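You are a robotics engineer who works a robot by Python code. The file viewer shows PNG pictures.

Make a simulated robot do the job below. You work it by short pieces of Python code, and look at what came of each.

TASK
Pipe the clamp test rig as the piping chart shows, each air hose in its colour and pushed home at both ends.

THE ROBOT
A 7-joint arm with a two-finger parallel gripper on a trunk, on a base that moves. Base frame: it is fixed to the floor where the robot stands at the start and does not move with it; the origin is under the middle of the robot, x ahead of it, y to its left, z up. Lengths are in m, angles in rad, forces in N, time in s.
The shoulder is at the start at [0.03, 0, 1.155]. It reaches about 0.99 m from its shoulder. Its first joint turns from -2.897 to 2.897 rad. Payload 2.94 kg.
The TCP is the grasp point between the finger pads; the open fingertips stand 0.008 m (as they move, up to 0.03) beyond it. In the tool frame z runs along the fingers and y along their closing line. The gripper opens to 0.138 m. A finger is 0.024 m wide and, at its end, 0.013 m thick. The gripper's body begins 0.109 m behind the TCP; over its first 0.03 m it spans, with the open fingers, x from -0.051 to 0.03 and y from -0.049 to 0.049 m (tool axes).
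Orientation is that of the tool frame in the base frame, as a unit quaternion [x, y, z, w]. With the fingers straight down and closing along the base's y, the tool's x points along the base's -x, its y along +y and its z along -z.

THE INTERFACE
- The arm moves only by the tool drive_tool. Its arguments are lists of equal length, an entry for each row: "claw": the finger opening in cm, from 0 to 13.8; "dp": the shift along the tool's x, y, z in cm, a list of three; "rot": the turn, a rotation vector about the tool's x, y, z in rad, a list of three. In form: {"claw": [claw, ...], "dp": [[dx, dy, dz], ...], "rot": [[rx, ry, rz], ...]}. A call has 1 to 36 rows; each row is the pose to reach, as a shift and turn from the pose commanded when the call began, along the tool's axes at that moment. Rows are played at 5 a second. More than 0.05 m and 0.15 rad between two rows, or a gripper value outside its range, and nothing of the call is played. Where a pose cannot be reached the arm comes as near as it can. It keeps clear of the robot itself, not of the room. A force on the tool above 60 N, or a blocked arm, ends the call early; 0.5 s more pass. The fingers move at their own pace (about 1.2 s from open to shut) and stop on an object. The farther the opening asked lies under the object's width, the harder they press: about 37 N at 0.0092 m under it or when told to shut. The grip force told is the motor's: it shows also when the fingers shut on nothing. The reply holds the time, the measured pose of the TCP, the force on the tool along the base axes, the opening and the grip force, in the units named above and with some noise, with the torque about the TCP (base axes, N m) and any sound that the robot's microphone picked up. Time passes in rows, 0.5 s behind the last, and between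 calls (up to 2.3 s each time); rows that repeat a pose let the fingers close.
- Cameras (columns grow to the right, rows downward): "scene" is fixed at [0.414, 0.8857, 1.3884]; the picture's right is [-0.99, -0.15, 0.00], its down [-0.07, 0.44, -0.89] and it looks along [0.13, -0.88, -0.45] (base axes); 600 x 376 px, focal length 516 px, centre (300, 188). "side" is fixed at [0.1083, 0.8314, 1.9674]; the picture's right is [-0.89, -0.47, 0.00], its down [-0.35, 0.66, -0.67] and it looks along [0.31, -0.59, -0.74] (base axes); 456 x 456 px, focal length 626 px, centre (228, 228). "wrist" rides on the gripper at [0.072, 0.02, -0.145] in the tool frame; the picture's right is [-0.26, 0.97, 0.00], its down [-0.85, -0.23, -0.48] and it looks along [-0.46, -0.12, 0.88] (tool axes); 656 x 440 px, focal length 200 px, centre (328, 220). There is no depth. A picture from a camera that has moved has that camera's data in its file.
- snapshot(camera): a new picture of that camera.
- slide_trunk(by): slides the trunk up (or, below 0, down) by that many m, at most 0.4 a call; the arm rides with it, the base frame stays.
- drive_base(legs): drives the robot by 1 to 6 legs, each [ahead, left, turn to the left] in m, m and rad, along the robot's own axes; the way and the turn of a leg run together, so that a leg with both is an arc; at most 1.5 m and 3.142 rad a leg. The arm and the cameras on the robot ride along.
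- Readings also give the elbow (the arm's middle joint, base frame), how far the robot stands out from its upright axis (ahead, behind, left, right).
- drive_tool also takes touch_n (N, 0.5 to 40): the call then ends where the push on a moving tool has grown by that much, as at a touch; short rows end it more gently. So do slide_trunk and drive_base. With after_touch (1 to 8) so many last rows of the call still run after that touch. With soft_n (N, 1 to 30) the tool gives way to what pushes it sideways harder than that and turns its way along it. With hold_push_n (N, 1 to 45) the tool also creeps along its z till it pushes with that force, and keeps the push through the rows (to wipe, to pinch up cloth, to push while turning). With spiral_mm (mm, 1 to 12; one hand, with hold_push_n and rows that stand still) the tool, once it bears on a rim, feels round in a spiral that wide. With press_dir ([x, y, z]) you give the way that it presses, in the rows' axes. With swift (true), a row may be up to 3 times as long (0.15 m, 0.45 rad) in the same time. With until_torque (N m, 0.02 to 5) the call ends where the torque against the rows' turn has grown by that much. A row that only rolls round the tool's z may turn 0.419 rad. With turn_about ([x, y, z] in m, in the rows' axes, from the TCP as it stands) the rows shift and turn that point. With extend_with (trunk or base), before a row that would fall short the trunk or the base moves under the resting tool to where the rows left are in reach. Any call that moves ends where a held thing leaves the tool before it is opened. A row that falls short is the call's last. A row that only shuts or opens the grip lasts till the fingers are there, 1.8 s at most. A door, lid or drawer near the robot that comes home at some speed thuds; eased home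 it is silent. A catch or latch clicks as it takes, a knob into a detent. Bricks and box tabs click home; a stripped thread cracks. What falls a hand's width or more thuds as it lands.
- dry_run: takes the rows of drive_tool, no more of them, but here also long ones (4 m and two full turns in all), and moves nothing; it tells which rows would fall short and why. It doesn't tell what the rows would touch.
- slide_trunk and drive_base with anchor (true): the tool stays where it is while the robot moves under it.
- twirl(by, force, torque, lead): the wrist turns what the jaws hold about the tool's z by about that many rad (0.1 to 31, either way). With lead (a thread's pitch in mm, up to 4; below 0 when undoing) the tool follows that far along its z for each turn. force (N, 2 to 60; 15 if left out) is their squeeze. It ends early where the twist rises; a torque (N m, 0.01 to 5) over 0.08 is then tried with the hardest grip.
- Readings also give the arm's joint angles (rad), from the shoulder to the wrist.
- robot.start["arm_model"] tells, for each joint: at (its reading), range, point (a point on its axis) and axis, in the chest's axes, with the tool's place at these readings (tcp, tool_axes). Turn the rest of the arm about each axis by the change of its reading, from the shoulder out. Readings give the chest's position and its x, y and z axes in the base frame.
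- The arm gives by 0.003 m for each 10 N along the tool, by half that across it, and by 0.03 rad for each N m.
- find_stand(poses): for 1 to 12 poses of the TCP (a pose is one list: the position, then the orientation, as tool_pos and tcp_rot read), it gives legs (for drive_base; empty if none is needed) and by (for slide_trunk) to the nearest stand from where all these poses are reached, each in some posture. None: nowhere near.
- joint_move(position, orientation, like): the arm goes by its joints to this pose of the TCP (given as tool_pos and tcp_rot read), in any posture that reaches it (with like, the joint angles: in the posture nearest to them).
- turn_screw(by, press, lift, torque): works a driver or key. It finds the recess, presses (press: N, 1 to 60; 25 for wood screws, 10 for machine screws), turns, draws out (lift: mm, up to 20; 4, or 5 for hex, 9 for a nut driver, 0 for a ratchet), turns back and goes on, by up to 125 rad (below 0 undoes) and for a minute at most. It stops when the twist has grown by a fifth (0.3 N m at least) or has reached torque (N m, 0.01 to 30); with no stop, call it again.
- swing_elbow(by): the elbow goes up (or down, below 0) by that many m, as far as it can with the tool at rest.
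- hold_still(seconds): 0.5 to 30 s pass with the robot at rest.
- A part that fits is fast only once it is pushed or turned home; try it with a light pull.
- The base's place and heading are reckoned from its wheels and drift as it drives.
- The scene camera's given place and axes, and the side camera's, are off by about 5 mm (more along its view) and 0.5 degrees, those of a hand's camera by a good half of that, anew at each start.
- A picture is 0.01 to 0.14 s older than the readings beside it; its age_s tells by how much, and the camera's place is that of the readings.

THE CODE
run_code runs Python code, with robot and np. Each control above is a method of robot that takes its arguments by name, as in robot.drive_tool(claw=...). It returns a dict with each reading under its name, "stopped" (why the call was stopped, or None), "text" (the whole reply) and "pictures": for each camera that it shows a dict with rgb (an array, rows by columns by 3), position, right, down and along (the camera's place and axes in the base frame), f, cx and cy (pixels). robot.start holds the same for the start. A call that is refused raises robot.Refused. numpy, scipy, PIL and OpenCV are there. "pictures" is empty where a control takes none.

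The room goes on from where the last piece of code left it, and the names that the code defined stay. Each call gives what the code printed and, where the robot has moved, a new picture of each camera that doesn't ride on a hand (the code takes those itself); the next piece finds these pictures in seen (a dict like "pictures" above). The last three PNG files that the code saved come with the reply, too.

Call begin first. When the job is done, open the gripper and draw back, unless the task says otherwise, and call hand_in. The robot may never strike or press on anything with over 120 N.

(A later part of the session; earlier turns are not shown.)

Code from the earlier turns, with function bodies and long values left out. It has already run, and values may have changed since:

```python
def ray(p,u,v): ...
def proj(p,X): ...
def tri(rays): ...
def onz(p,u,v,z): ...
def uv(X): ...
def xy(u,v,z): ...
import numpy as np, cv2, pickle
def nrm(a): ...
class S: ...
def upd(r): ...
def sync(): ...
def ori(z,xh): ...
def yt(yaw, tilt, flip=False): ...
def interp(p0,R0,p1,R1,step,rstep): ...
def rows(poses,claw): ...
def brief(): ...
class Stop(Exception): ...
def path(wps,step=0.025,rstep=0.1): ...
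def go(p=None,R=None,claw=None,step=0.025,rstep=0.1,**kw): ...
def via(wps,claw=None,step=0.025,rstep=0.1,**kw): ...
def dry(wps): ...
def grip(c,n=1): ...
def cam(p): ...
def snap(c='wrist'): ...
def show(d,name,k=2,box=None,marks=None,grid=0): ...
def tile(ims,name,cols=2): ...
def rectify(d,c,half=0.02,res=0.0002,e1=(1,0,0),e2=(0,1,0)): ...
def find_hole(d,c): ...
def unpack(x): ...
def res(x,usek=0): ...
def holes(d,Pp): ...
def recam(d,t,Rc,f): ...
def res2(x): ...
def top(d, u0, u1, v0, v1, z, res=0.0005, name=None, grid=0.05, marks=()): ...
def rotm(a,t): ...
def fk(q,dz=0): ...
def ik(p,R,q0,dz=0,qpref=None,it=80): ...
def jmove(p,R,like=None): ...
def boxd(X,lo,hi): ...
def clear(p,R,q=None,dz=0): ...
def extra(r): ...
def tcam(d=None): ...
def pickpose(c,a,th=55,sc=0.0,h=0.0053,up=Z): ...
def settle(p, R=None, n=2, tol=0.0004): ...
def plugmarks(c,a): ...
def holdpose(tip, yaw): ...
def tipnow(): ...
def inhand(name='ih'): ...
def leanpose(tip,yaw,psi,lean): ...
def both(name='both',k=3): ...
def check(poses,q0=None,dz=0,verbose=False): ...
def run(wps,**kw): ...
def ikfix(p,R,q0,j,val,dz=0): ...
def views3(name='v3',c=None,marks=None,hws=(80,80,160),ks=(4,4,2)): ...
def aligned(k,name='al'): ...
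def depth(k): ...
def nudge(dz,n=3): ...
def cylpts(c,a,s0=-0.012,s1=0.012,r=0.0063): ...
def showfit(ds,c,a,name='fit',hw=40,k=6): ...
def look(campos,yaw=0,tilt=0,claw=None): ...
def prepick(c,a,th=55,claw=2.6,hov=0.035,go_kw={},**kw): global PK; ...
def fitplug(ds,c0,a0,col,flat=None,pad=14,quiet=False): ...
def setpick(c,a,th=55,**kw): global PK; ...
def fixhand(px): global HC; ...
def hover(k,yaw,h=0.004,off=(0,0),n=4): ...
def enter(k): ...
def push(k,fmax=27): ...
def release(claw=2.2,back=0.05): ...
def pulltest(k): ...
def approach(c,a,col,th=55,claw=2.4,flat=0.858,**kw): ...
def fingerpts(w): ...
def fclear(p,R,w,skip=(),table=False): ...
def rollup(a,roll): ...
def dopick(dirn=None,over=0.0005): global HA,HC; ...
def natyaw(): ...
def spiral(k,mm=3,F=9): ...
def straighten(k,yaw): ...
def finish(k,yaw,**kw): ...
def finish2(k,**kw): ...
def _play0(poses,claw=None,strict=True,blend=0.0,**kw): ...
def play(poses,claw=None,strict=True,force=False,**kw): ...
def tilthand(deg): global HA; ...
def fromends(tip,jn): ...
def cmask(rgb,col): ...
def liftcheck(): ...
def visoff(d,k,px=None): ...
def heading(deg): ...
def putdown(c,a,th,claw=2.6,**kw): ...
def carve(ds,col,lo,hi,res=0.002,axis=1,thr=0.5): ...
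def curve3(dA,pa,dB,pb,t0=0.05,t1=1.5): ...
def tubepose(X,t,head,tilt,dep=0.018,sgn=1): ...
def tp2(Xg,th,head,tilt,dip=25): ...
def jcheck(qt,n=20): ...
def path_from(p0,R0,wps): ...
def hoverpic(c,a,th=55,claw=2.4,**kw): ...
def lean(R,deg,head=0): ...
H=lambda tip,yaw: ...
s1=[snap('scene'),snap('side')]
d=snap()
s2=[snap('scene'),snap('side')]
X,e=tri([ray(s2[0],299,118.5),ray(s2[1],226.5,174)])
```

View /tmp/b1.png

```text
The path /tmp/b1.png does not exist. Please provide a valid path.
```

```python
tile([show(s2[0],None,10,(275,90,335,150),grid=10),show(s2[1],None,10,(200,145,260,205),grid=10),show(d,None,5,(260,170,400,290),grid=10)],'zz',3)
```

```text
at 1334 s; pictures: none, as the robot has not moved
```

```python
tile([show(s2[0],None,10,(275,90,335,150),grid=10),show(s2[1],None,10,(200,145,260,205),grid=10),show(d,None,5,(260,170,400,290),grid=10)],'zz',2)
```

```text
at 1334 s; pictures: zz.png
```

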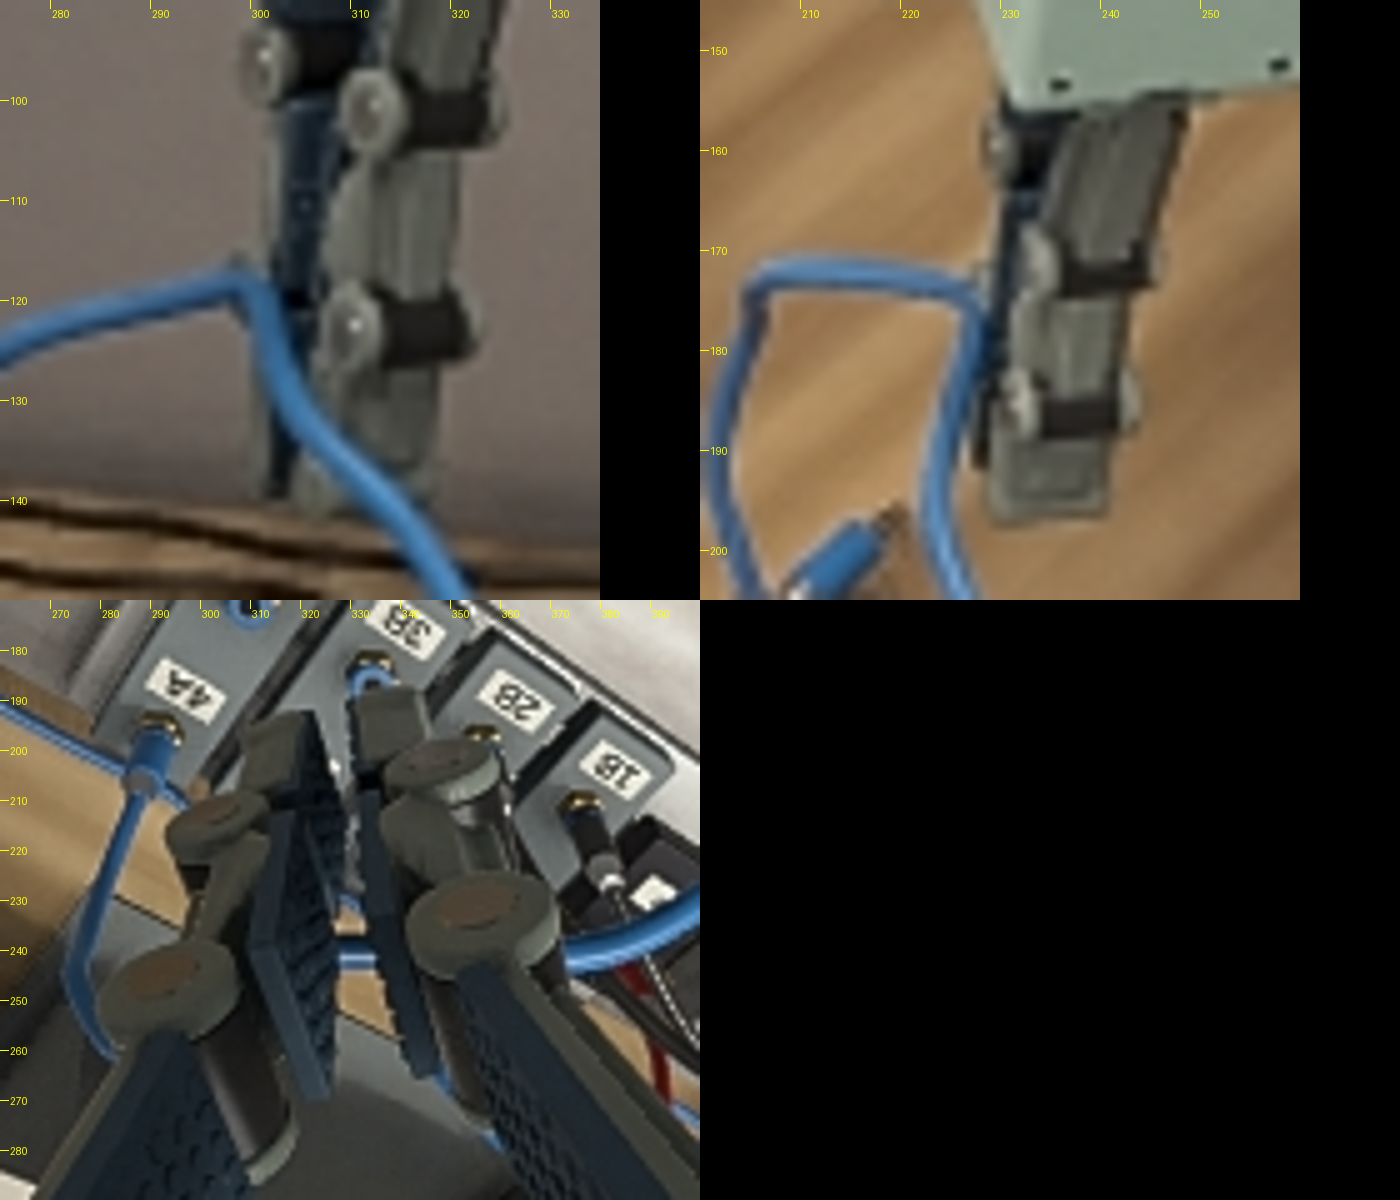

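```python
sync();ims=[]
base=S.cp+np.array([-0.005,0.025,0]);R=S.cR.copy()
go(base,R,step=0.006,touch_n=4,strict=False)
def zoomf():
    a,b=snap('scene'),snap('side');X=S.p+S.R@np.array([0,-S.w/2,0]);qa,qb=proj(a,X),proj(b,X)
    return [show(a,None,4,(qa[0]-55,qa[1]-55,qa[0]+55,qa[1]+55)),show(b,None,4,(qb[0]-55,qb[1]-55,qb[0]+55,qb[1]+55))]
for w in (2.0,4.0,7.0,10.0):
    _play0([(base+R[:,1]*(w-0.5)/200,R)]*3,w,False);print(brief());ims+=zoomf()
tile(ims,'zz',4)
```

```text
p=[0.5093 0.1146 1.0709] w=0.0206 g=0.0 F=[ 0.4 -0.2  1. ] q=[-0.38  0.36 -0.43  1.74  0.24  1.02 -0.86]
p=[0.5017 0.1197 1.0717] w=0.0402 g=0.0 F=[-0.6 -0.6  0.1] q=[-0.4   0.34 -0.43  1.76  0.23  1.01 -0.83]
p=[0.491  0.1299 1.0714] w=0.07 g=0.1 F=[ 0.3 -0.2  1.3] q=[-0.43  0.32 -0.43  1.79  0.22  1.   -0.8 ]
p=[0.4787 0.1395 1.0707] w=0.1004 g=0.0 F=[ 0.5 -0.8  0.4] q=[-0.46  0.29 -0.42  1.83  0.2   0.98 -0.76]
at 1339 s; pictures: scene, side, zz.png
```

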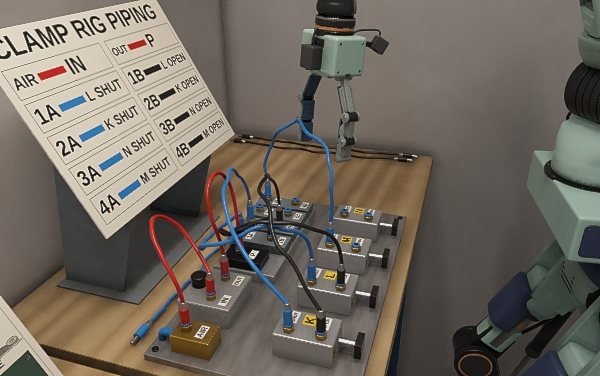

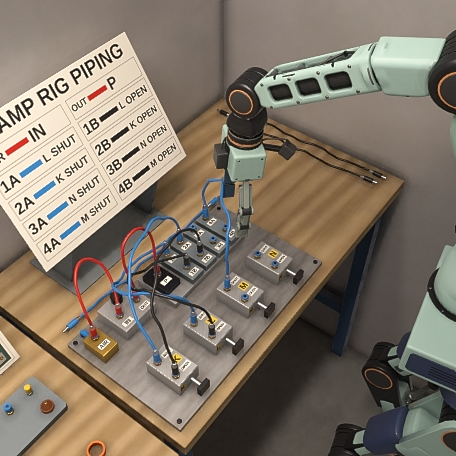

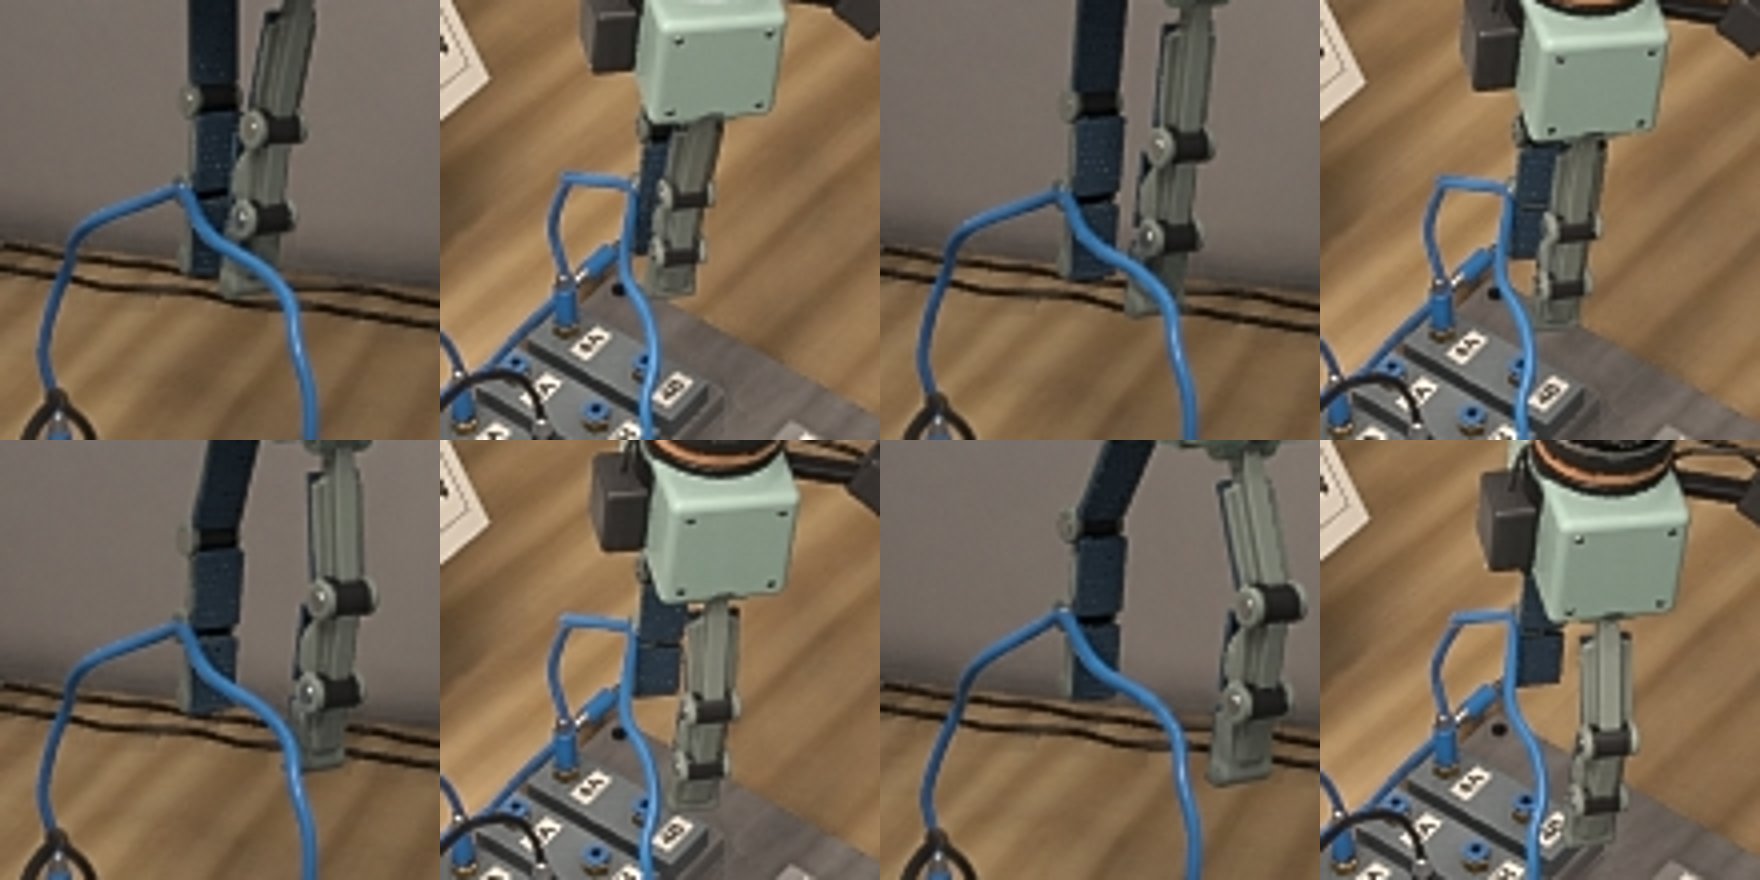

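```python
d=snap();a_,b_=snap('scene'),snap('side')
tile([show(d,None,4,(170,150,370,300),grid=20),show(a_,None,14,(280,100,323,143),grid=5)],'zz',2)
```

```text
at 1339 s; pictures: zz.png
```

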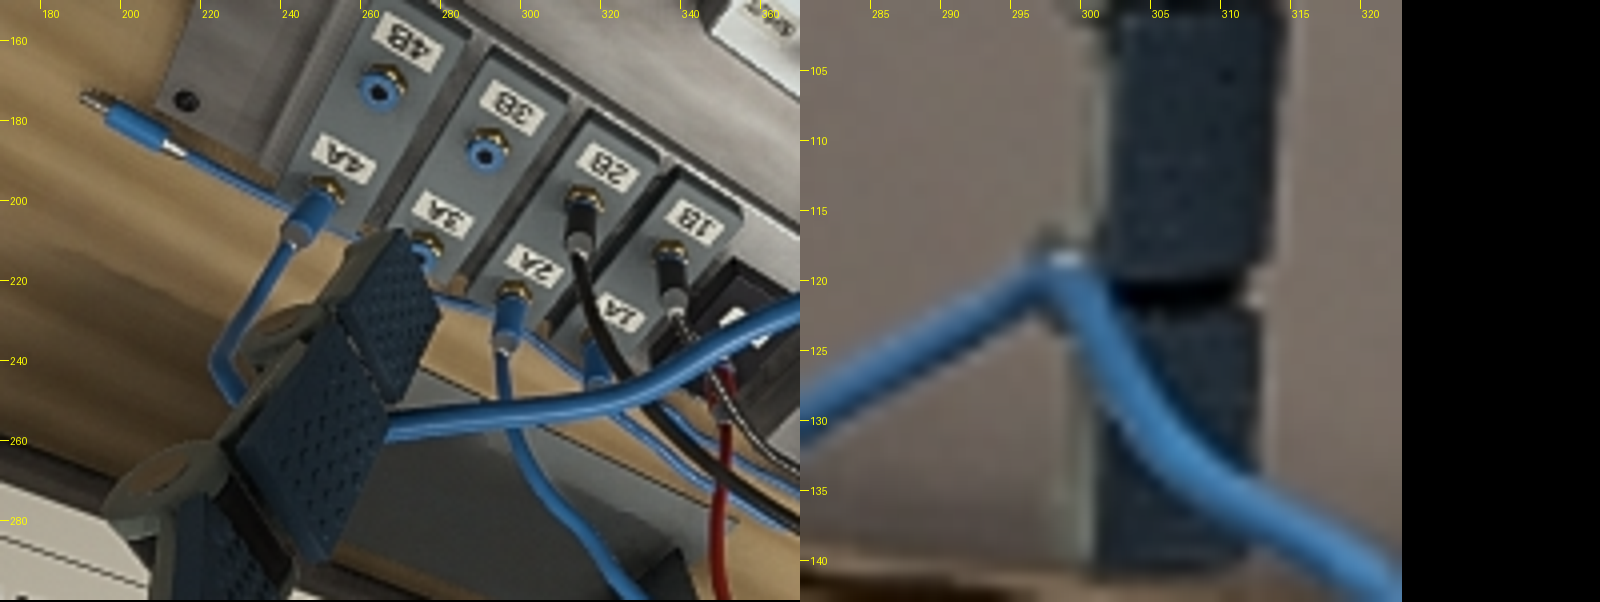

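```python
sync()
KP=np.array([-0.014,-0.066,-0.018]);print(S.p+S.R@KP)
def kp(X,R): return np.array(X)-R@KP,R
R2=yt(55,-33)
wps=[kp((0.525,0.06,1.06),yt(52,-12)),kp((0.505,0.025,1.035),R2)]
check(path(wps+[kp((0.475,-0.02,1.05),R2)]),verbose=True)
r=via(wps,step=0.006,rstep=0.04,touch_n=5,strict=False);print(brief(),r['stopped'])
ims=zoomf()
r=go(S.cp+S.cR[:,0]*0.06,step=0.003,touch_n=7,strict=False);print(brief(),r['stopped'])
r=upd(robot.hold_still(seconds=1));print(r['mean force'],S.R.T@uv(np.array(r['mean force'])))
ims+=zoomf();tile(ims,'zz',4)
```

```text
[0.5372 0.1065 1.0899]
chk {} err 0.0 minJ6 1.04 minJ2 0.32 lim 0.64 elbow v 0.08 q [-0.5   0.49 -0.53  1.81 -0.18  1.32 -0.74]
p=[0.4398 0.0443 1.0286] w=0.0999 g=0.1 F=[-1.1 -0.3 -0.3] q=[-0.52  0.61 -0.5   1.65 -0.11  1.37 -0.72] None
p=[0.4119 0.0021 1.061 ] w=0.1005 g=0.0 F=[-0.3 -0.4  0.9] q=[-0.51  0.47 -0.54  1.78 -0.18  1.36 -0.76] None
[-0.09, -0.13, 0.0] [ 0.1309 -0.026   0.0848]
at 1349 s; pictures: scene, side, zz.png
```

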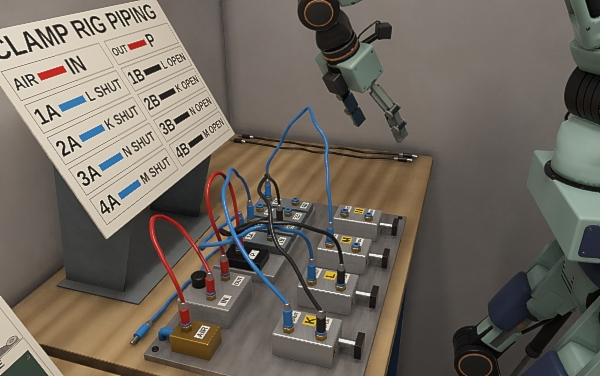

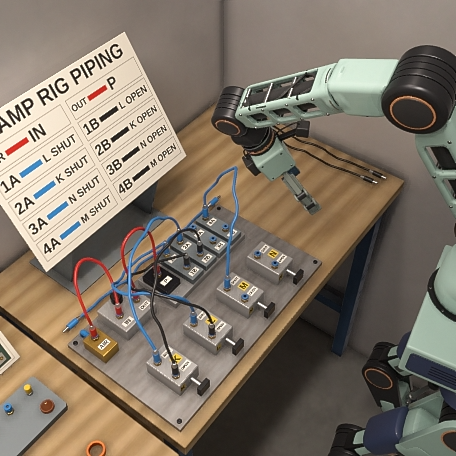

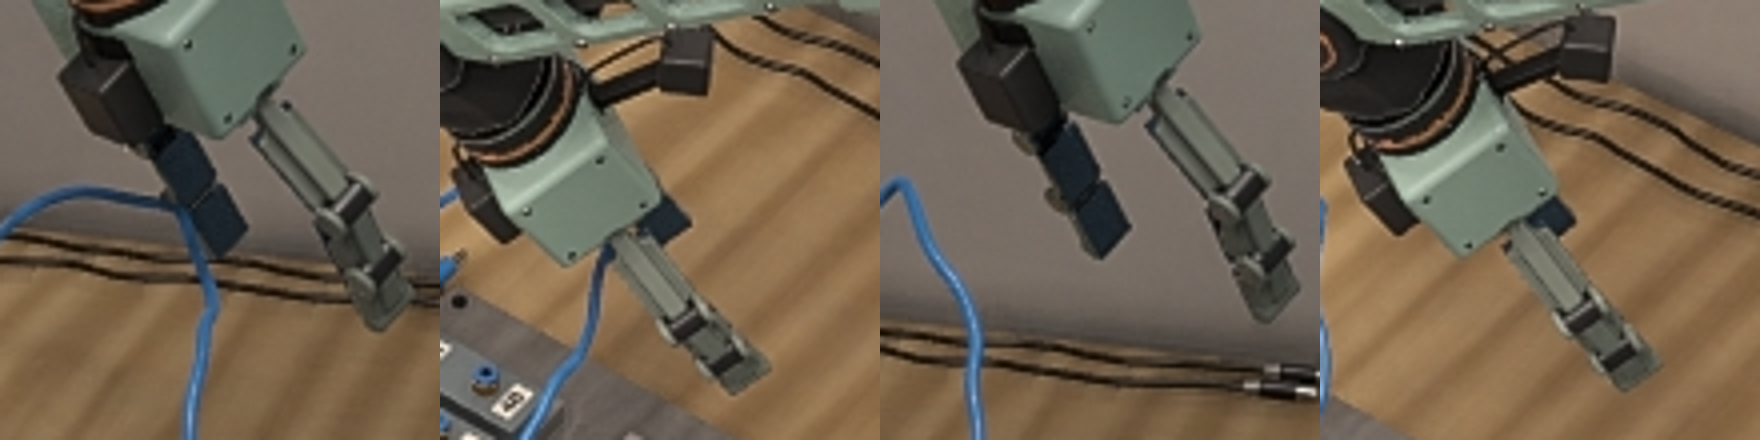

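```python
go(S.cp+[0,-0.04,0.0],step=0.02,claw=2.2)
d1=look((0.47,0.0,1.10),50,45)
upd(robot.hold_still(seconds=3));d1=snap()
sc_,sd_=snap('scene'),snap('side')
tile([show(d1,None,2),show(sc_,None,5,(240,90,360,260),grid=10)],'zz',2);print(brief())
```

```text
p=[0.5776 0.0999 1.0505] w=0.0216 g=0.1 F=[-0.  -0.4  0.2] q=[ 0.14  0.38 -0.17  2.01  1.29  0.74 -2.  ]
at 1357 s; pictures: scene, side
```

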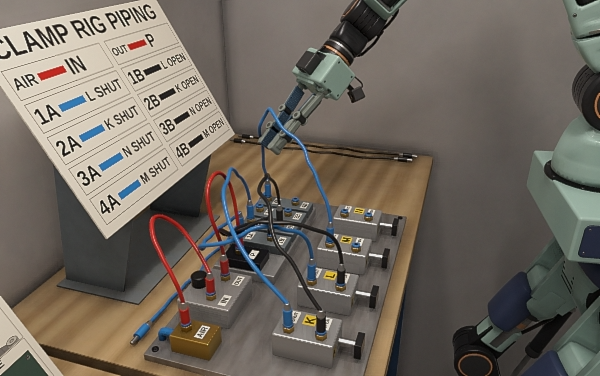

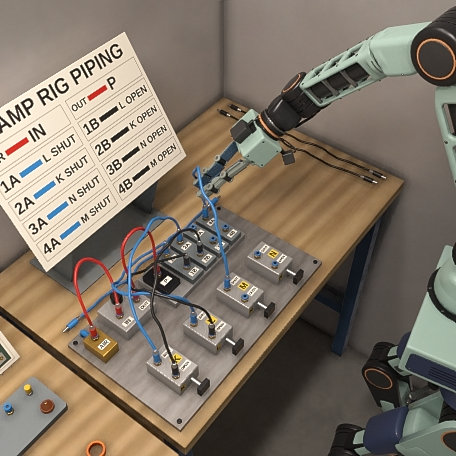

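```python
r=go(S.cp-S.cR[:,2]*0.05+[-0.03,-0.04,0],step=0.005,touch_n=3,strict=False);print(brief(),r['stopped'])
r=go(S.cp+[-0.02,-0.04,0],step=0.005,touch_n=3,strict=False);print(brief(),r['stopped'])
upd(robot.hold_still(seconds=3));d2=snap()
sc_,sd_=snap('scene'),snap('side')
tile([show(d2,None,2,(130,30,560,400)),show(sc_,None,5,(240,90,360,260),grid=10)],'zz',2)
```

```text
p=[0.5268 0.033  1.0863] w=0.0216 g=0.1 F=[-0.4  0.6  0.3] q=[ 0.24  0.24 -0.25  2.1   1.16  0.87 -2.01] None
p=[ 0.5062 -0.0048  1.086 ] w=0.0216 g=0.1 F=[ 0.  -0.3 -0.8] q=[ 0.31  0.22 -0.3   2.12  1.12  0.95 -2.07] None
at 1366 s; pictures: scene, side, zz.png
```

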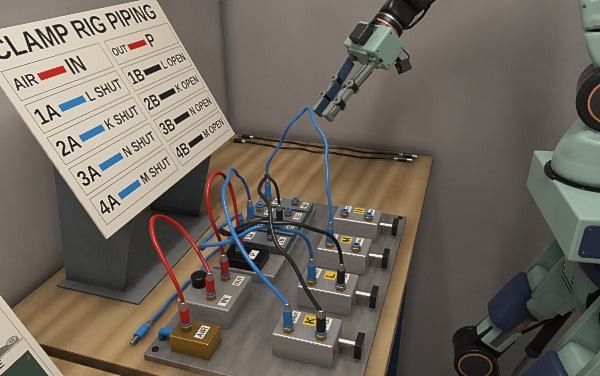

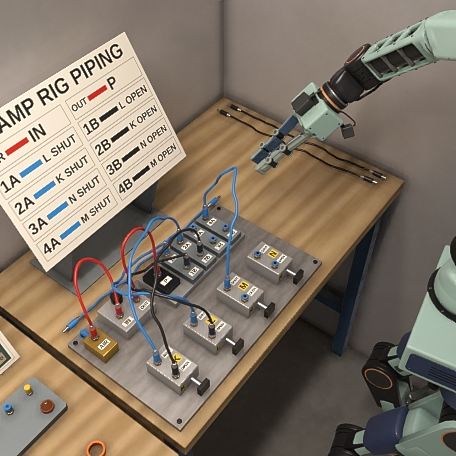

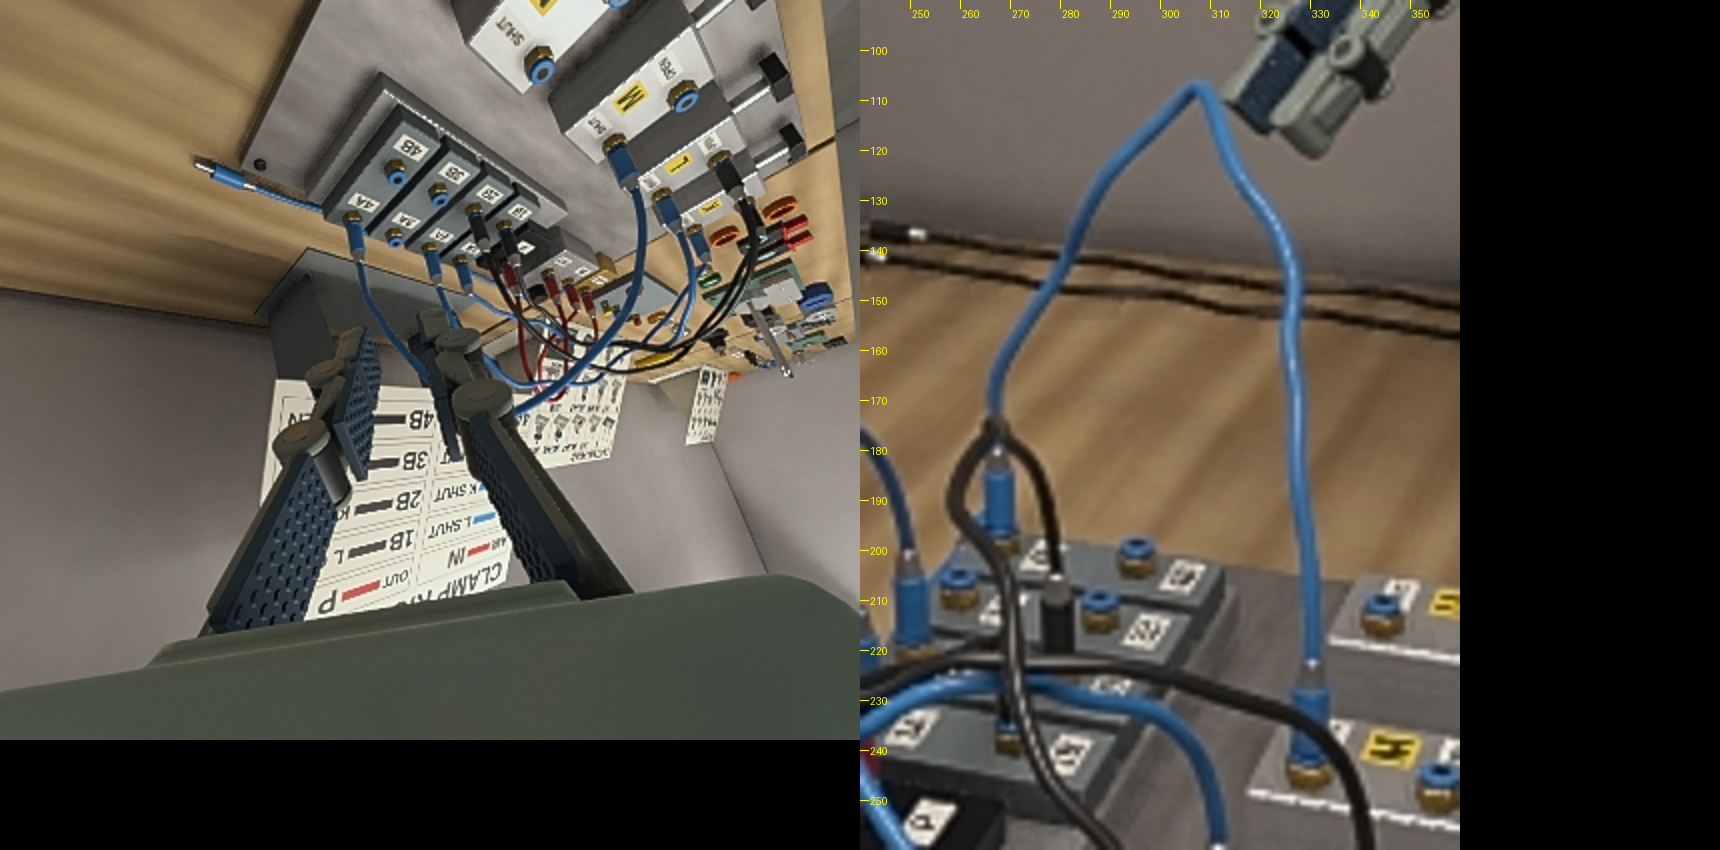

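```python
c=np.array([0.6535,-0.011,0.858]);a=heading(-90)
kw=dict(sc=-0.002,h=-0.0009)
p,R=pickpose(c,a,-15,**kw);print(fclear(p,R,0.018,table=True))
wps=[((0.56,-0.10,1.03),yt(70,25)),((0.645,-0.07,0.97),R),(p+[0,-0.008,0.03],R)]
check(path(wps+[(p,R)]),verbose=True)
run(wps);go(claw=1.8);upd(robot.hold_still(seconds=0.5));d=snap();m=plugmarks(c,a)
tile([show(d,None,4,(230,130,430,300),proj(d,m),grid=10),top(d,c[0]-0.05,c[0]+0.05,c[1]-0.06,c[1]+0.06,c[2],0.00015,grid=0.01,marks=m)],'pre')
```

```text
(0.007, 0, 0.8527)
chk {'chart': 0.042, 'table': 0.05} err 0.0 minJ6 0.99 minJ2 0.29 lim 0.55 elbow v -0.04 q [ 0.17  1.03 -0.29  1.16  0.57  1.09 -2.04]
chk {'chart': 0.046} err 0.0 minJ6 0.99 minJ2 0.29 lim 0.55 elbow v -0.04 q [ 0.18  0.99 -0.3   1.15  0.56  1.14 -2.03]
p=[ 0.656  -0.0356  0.9102] w=0.0216 g=0.1 F=[ 0.8 -0.5  0.1] q=[ 0.17  1.   -0.31  1.12  0.56  1.16 -2.02] elbow [ 0.35 -0.01  1.32]
at 1370 s; pictures: scene, side, pre.png
```

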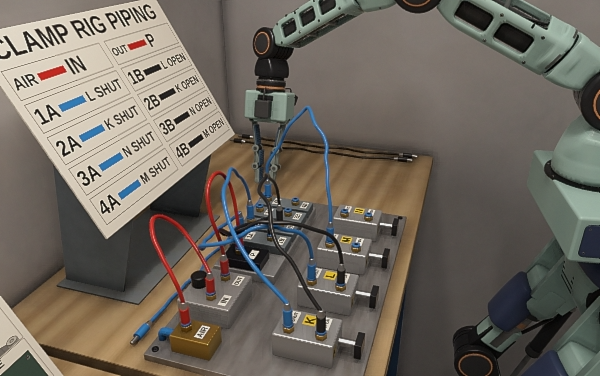

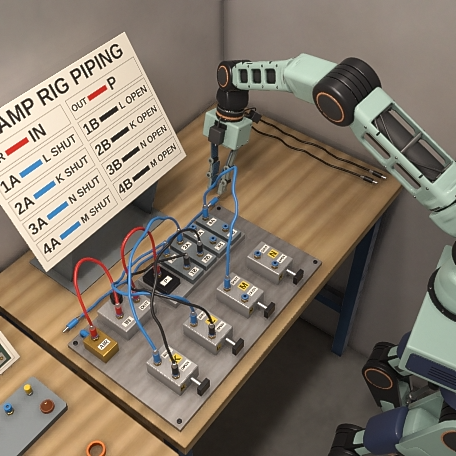

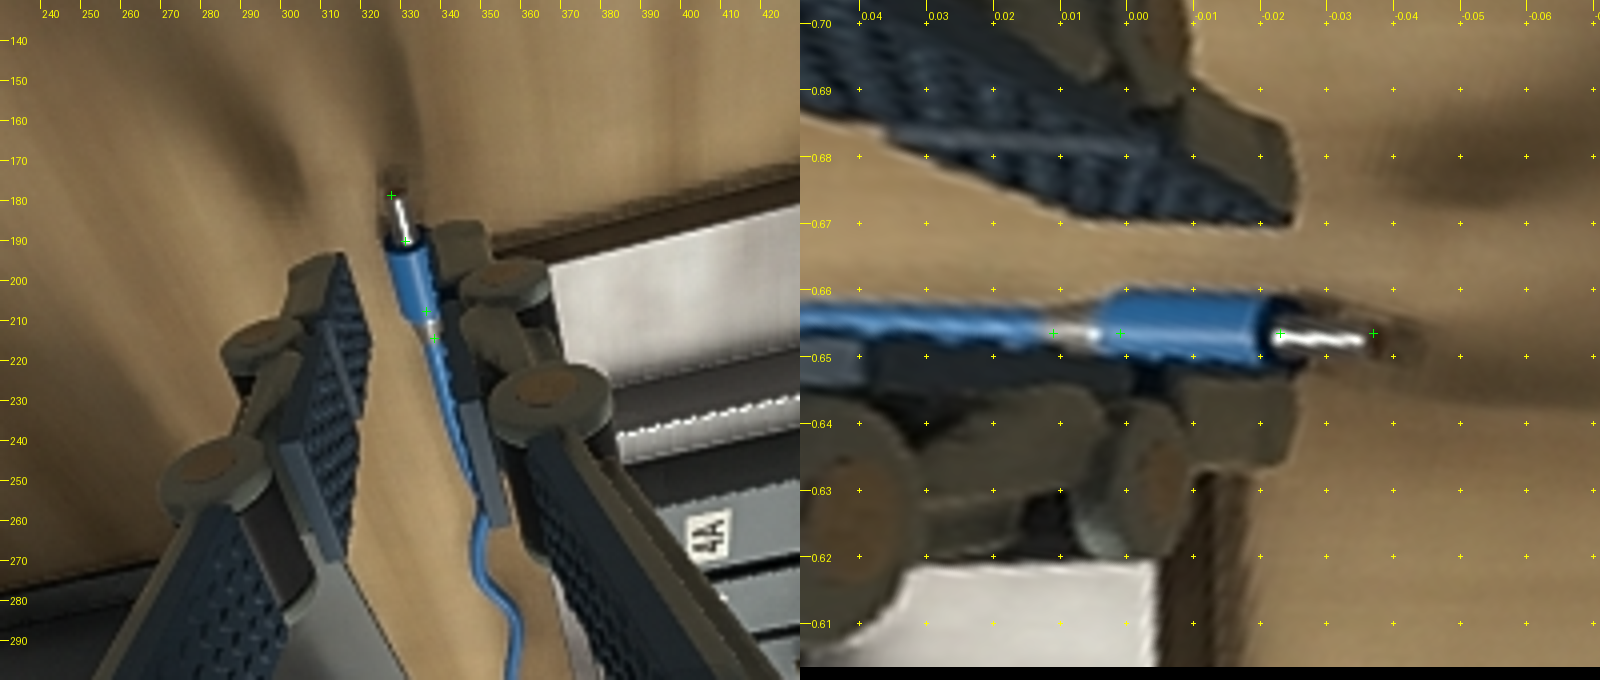

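```python
c=np.array([0.6535,-0.010,0.858]);a=heading(-91)
kw=dict(sc=0.0148,h=0.0011)
setpick(c,a,-10,**kw);p,R=PK[2:]
run([(p+[0,0,0.025],R)]);go(claw=1.6)
im=dopick(over=0.002)
go(S.cp+[0,0,0.006],step=0.003,force=True);print(brief())
pm,Rm=pickpose([0.652,-0.12,0.864],heading(-88),-10,**kw)
p2,R2=pickpose([0.635,-0.205,0.864],heading(-72),-10,**kw)
r=via([(pm,Rm),(p2,R2)],step=0.005,rstep=0.04,touch_n=4,strict=False);print(brief(),r['stopped'])
im.save('ih.png');both('b1',2)
```

```text
chk {'chart': 0.042} err 0.0 minJ6 1.1 minJ2 0.99 lim 0.91 elbow v 0.01 q [ 0.12  0.99 -0.35  1.17  0.53  1.1  -1.98]
p=[ 0.6526 -0.0398  0.9054] w=0.0174 g=0.2 F=[-0.2 -0.2 -1. ] q=[ 0.12  0.99 -0.35  1.17  0.52  1.1  -1.97] elbow [0.35 0.   1.32]
down [0.0002 0.0007 0.0004]
p=[ 0.6531 -0.0406  0.88  ] w=0.0063 g=35.4 F=[1.  0.2 0. ] q=[ 0.13  1.03 -0.33  1.17  0.53  1.07 -1.99]
in hand [-0.0262  0.      0.0271] [ 0.9838  0.0006 -0.1793]
p=[ 0.6538 -0.0421  0.886 ] w=0.0063 g=35.9 F=[ 0.  -0.2  1. ] q=[ 0.13  1.02 -0.33  1.17  0.53  1.08 -1.98]
  >> stopped in row 10: the held thing left the tool; the commanded pose is now the measured one
p=[ 0.6532 -0.078   0.8854] w=0.0 g=27.0 F=[-0.3 -0.1 -0.3] q=[ 0.2   1.04 -0.32  1.12  0.51  1.1  -2.03] stopped in row 10: the held thing left the tool; the commanded pose is now the measured one
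at 1380 s; pictures: scene, side, ih.png, b1.png
```

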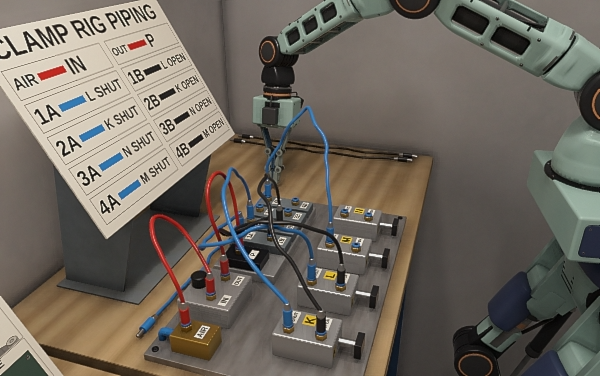

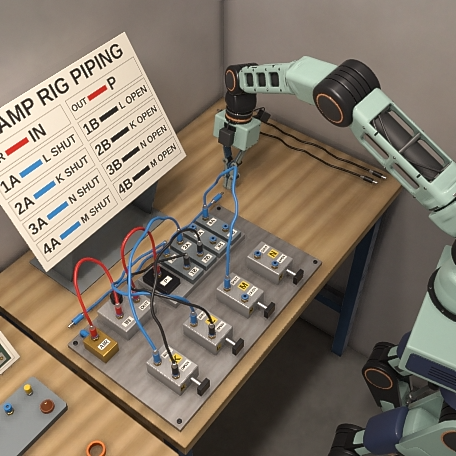

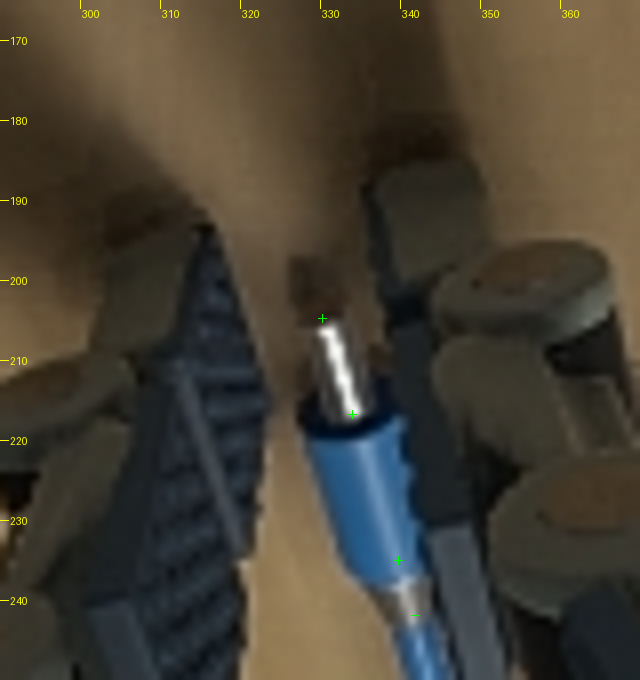

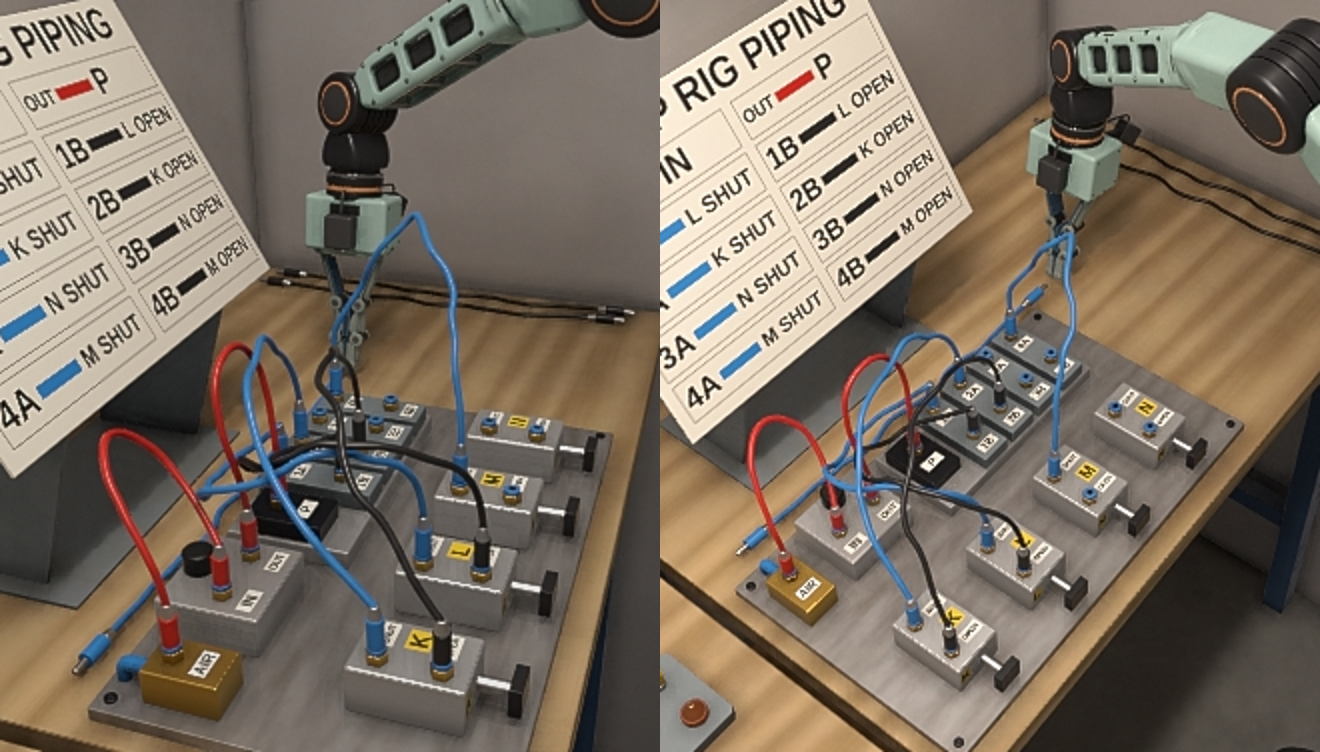

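```python
go(S.cp+[0,0,0.03],step=0.01,force=True,claw=2.0)
c=np.array([0.6535,-0.03,0.858]);a=heading(-90)
kw=dict(sc=-0.012,h=0.0053-0.024*np.sin(np.deg2rad(4)))
d=hoverpic(c,a,-4,2.0,**kw);c2,a2=fitplug([d],c,a,'blue',flat=0.858,pad=14)
check([PK[2:]],verbose=True);print(fclear(*PK[2:],0.02,table=True))
```

```text
p=[ 0.6561 -0.0325  0.9156] w=0.0201 g=0.1 F=[0.1 0.9 0.1] q=[ 0.05  0.97 -0.37  1.18  0.42  1.08 -1.89]
fit c [ 0.6549 -0.0258  0.858 ] a [ 0.0186 -0.9998  0.    ] head -88.9 dip -0.0 score [0.69]
chk {'chart': 0.022, 'table': 0.05} err 0.0 minJ6 1.02 minJ2 1.01 lim 0.99 elbow v 0.03 q [ 0.05  1.01 -0.35  1.19  0.44  1.02 -1.9 ]
(0.016, 0, 0.8527)
at 1382 s; pictures: scene, side, pre.png
```

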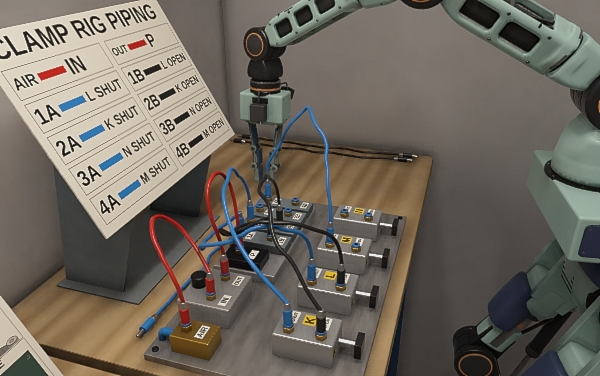

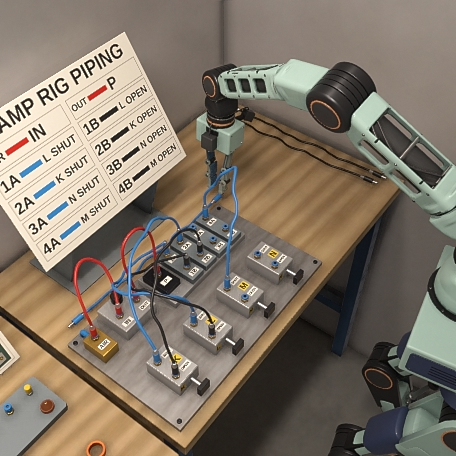

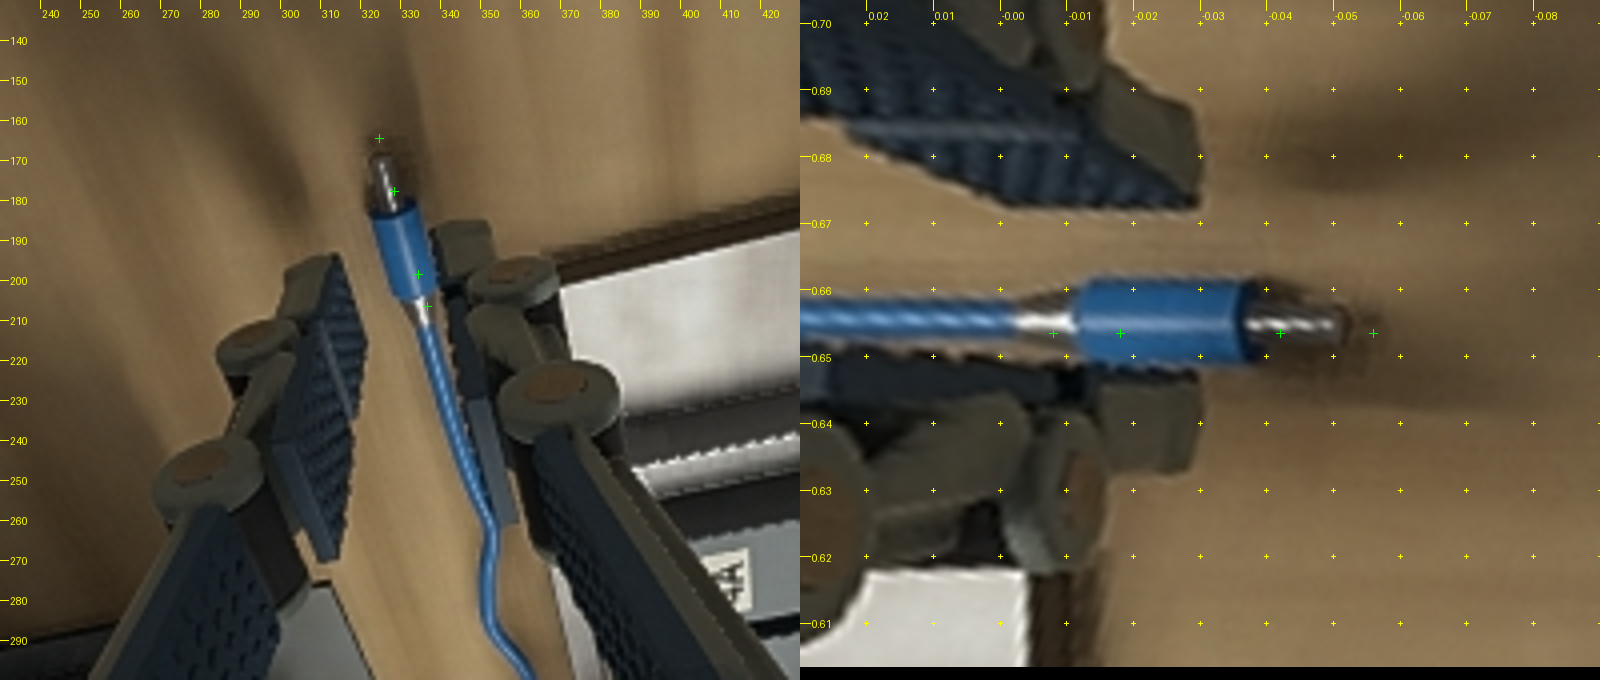

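```python
c=np.array([0.655,-0.025,0.858]);a=heading(-90)
kw=dict(sc=-0.008,h=0.0053-0.024*np.sin(np.deg2rad(4)))
setpick(c,a,-4,**kw)
im=dopick(over=0.004)
go(S.cp+[0,0,0.005],step=0.003,force=True);print(brief())
pm,Rm=pickpose([0.652,-0.12,0.863],heading(-88),-4,**kw)
p2,R2=pickpose([0.635,-0.205,0.863],heading(-70),-4,**kw)
r=via([(pm,Rm),(p2,R2)],step=0.005,rstep=0.04,touch_n=4,strict=False);print(brief(),r['stopped'])
both('b1',2)
```

```text
down [0.0013 0.0013 0.0011]
p=[ 0.6562 -0.0294  0.8801] w=0.0131 g=36.8 F=[-0.1 -0.3  1.5] q=[ 0.05  1.02 -0.37  1.18  0.46  1.03 -1.91]
in hand [-0.0027  0.0013  0.0224] [ 0.9974 -0.0011 -0.0724]
p=[ 0.6557 -0.03    0.8845] w=0.0131 g=37.4 F=[ 0.4  1.3 -0.1] q=[ 0.05  1.02 -0.37  1.18  0.45  1.04 -1.91]
p=[ 0.6354 -0.2117  0.8826] w=0.0131 g=36.4 F=[-0.8 -0.   0. ] q=[ 0.39  1.09 -0.28  1.    0.33  1.14 -2.44] None
at 1397 s; pictures: scene, side, b1.png
```

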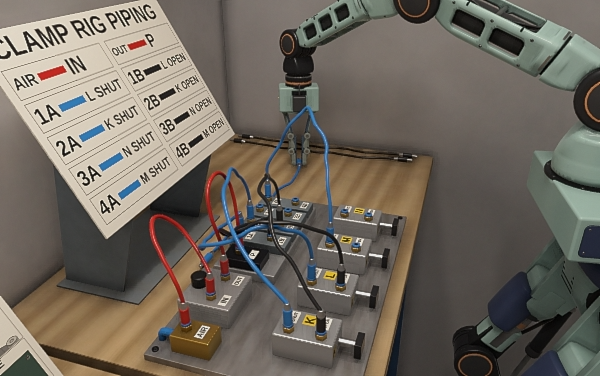

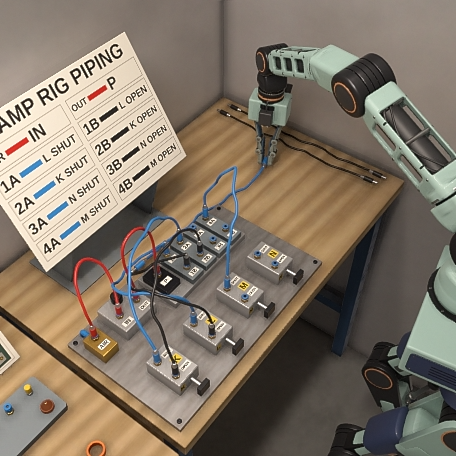

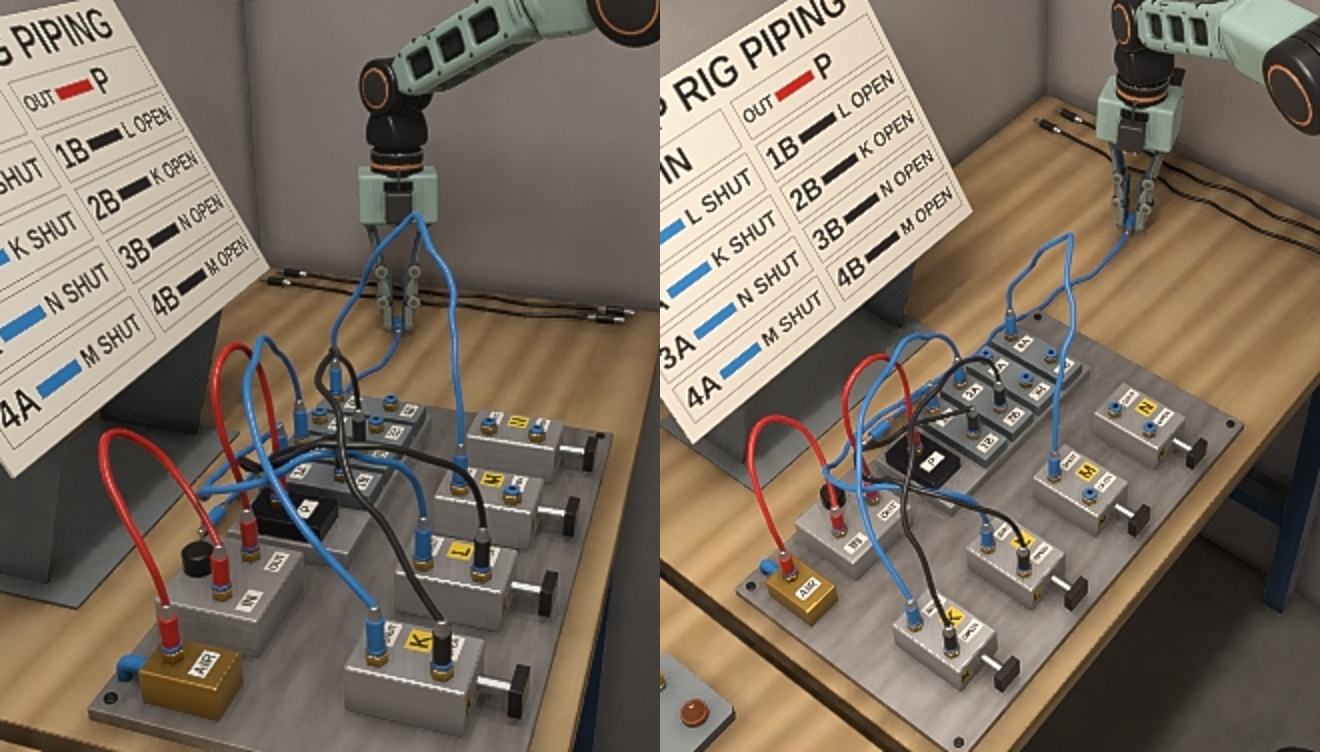

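```python
go(S.cp-[0,0,0.007],step=0.002,touch_n=3,strict=False);_play0([(S.cp,S.cR)]*3,2.2);go(S.cp+[0,0,0.05],step=0.01,force=True)
sc_,sd_=snap('scene'),snap('side')
pa=np.array([(334,335),(345,305),(368,272),(385,243),(415,214),(430,245),(452,285),(456,340),(460,400)])/2+[100,0]
pb=(np.array([(1010,312),(1008,290),(1020,270),(1036,252),(1060,236),(1072,236),(1066,285),(1074,325),(1058,390),(1056,440)])-[660,0])/2+[30,50]
AR=curve3(sc_,pa,sd_,pb,0.2,1.3)
def segd(P,a,b):
    t=np.clip((P-a)@(b-a)/((b-a)@(b-a)),0,1);return np.linalg.norm(P-a-t[:,None]*(b-a),axis=1).min()
def archd(q,A=None):
    A=AR if A is None else A;P=np.vstack([np.linspace(A[i],A[i+1],6) for i in range(len(A)-1)])
    p,R,ps,ax=fk(q);return np.round([segd(P,ps[3],ps[5]),segd(P,ps[5],p-R[:,2]*0.11),segd(P,p-R[:,2]*0.11,p+R[:,2]*0.025)],3)
c=np.array([0.636,-0.205,0.858]);a=heading(-70)
p,R=pickpose(c,a,48)
w,e,q,ev=check(path([(p+[0,0,0.06],R),(p,R)]),verbose=True);print(archd(q))
run([(p+[0,0,0.06],R)],step=0.015,rstep=0.08)
d=hoverpic(c,a,48,2.2);c2,a2=fitplug([d],c,a,'blue',flat=0.858,pad=8)
```

```text
[0.6088 0.0784 0.9742] 0.0
[0.5929 0.088  1.0119] 0.0
[0.5904 0.0276 1.0237] 0.0
[0.5603 0.0638 1.0693] 0.1
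[0.5278 0.0751 1.1042] 0.0
[0.5025 0.1133 1.0901] 0.0
[0.4751 0.1391 1.0657] 0.2
[0.4613 0.1748 1.0314] 0.1
[0.4504 0.1991 0.9884] 0.2
chk {'table': 0.036} err 0.0 minJ6 0.37 minJ2 0.87 lim 0.6 elbow v -0.06 q [-0.42  1.21 -0.9   1.61 -0.03  0.37 -1.67]
[0.043 0.053 0.163]
chk {} err 0.0 minJ6 0.43 minJ2 0.87 lim 0.6 elbow v -0.06 q [-0.44  1.08 -0.93  1.64 -0.07  0.43 -1.73]
p=[ 0.633  -0.1941  0.9381] w=0.0215 g=0.0 F=[ 1.1 -0.8  0.2] q=[-0.44  1.09 -0.93  1.64 -0.05  0.43 -1.74] elbow [0.32 0.17 1.3 ]
p=[ 0.631  -0.1948  0.9141] w=0.0215 g=0.1 F=[ 0.2 -0.2  0.1] q=[-0.43  1.13 -0.92  1.64 -0.05  0.4  -1.71]
fit c [ 0.6343 -0.2104  0.858 ] a [ 0.0341 -0.9994  0.    ] head -88.0 dip -0.0 score [0.76]
at 1404 s; pictures: scene, side, pre.png
```

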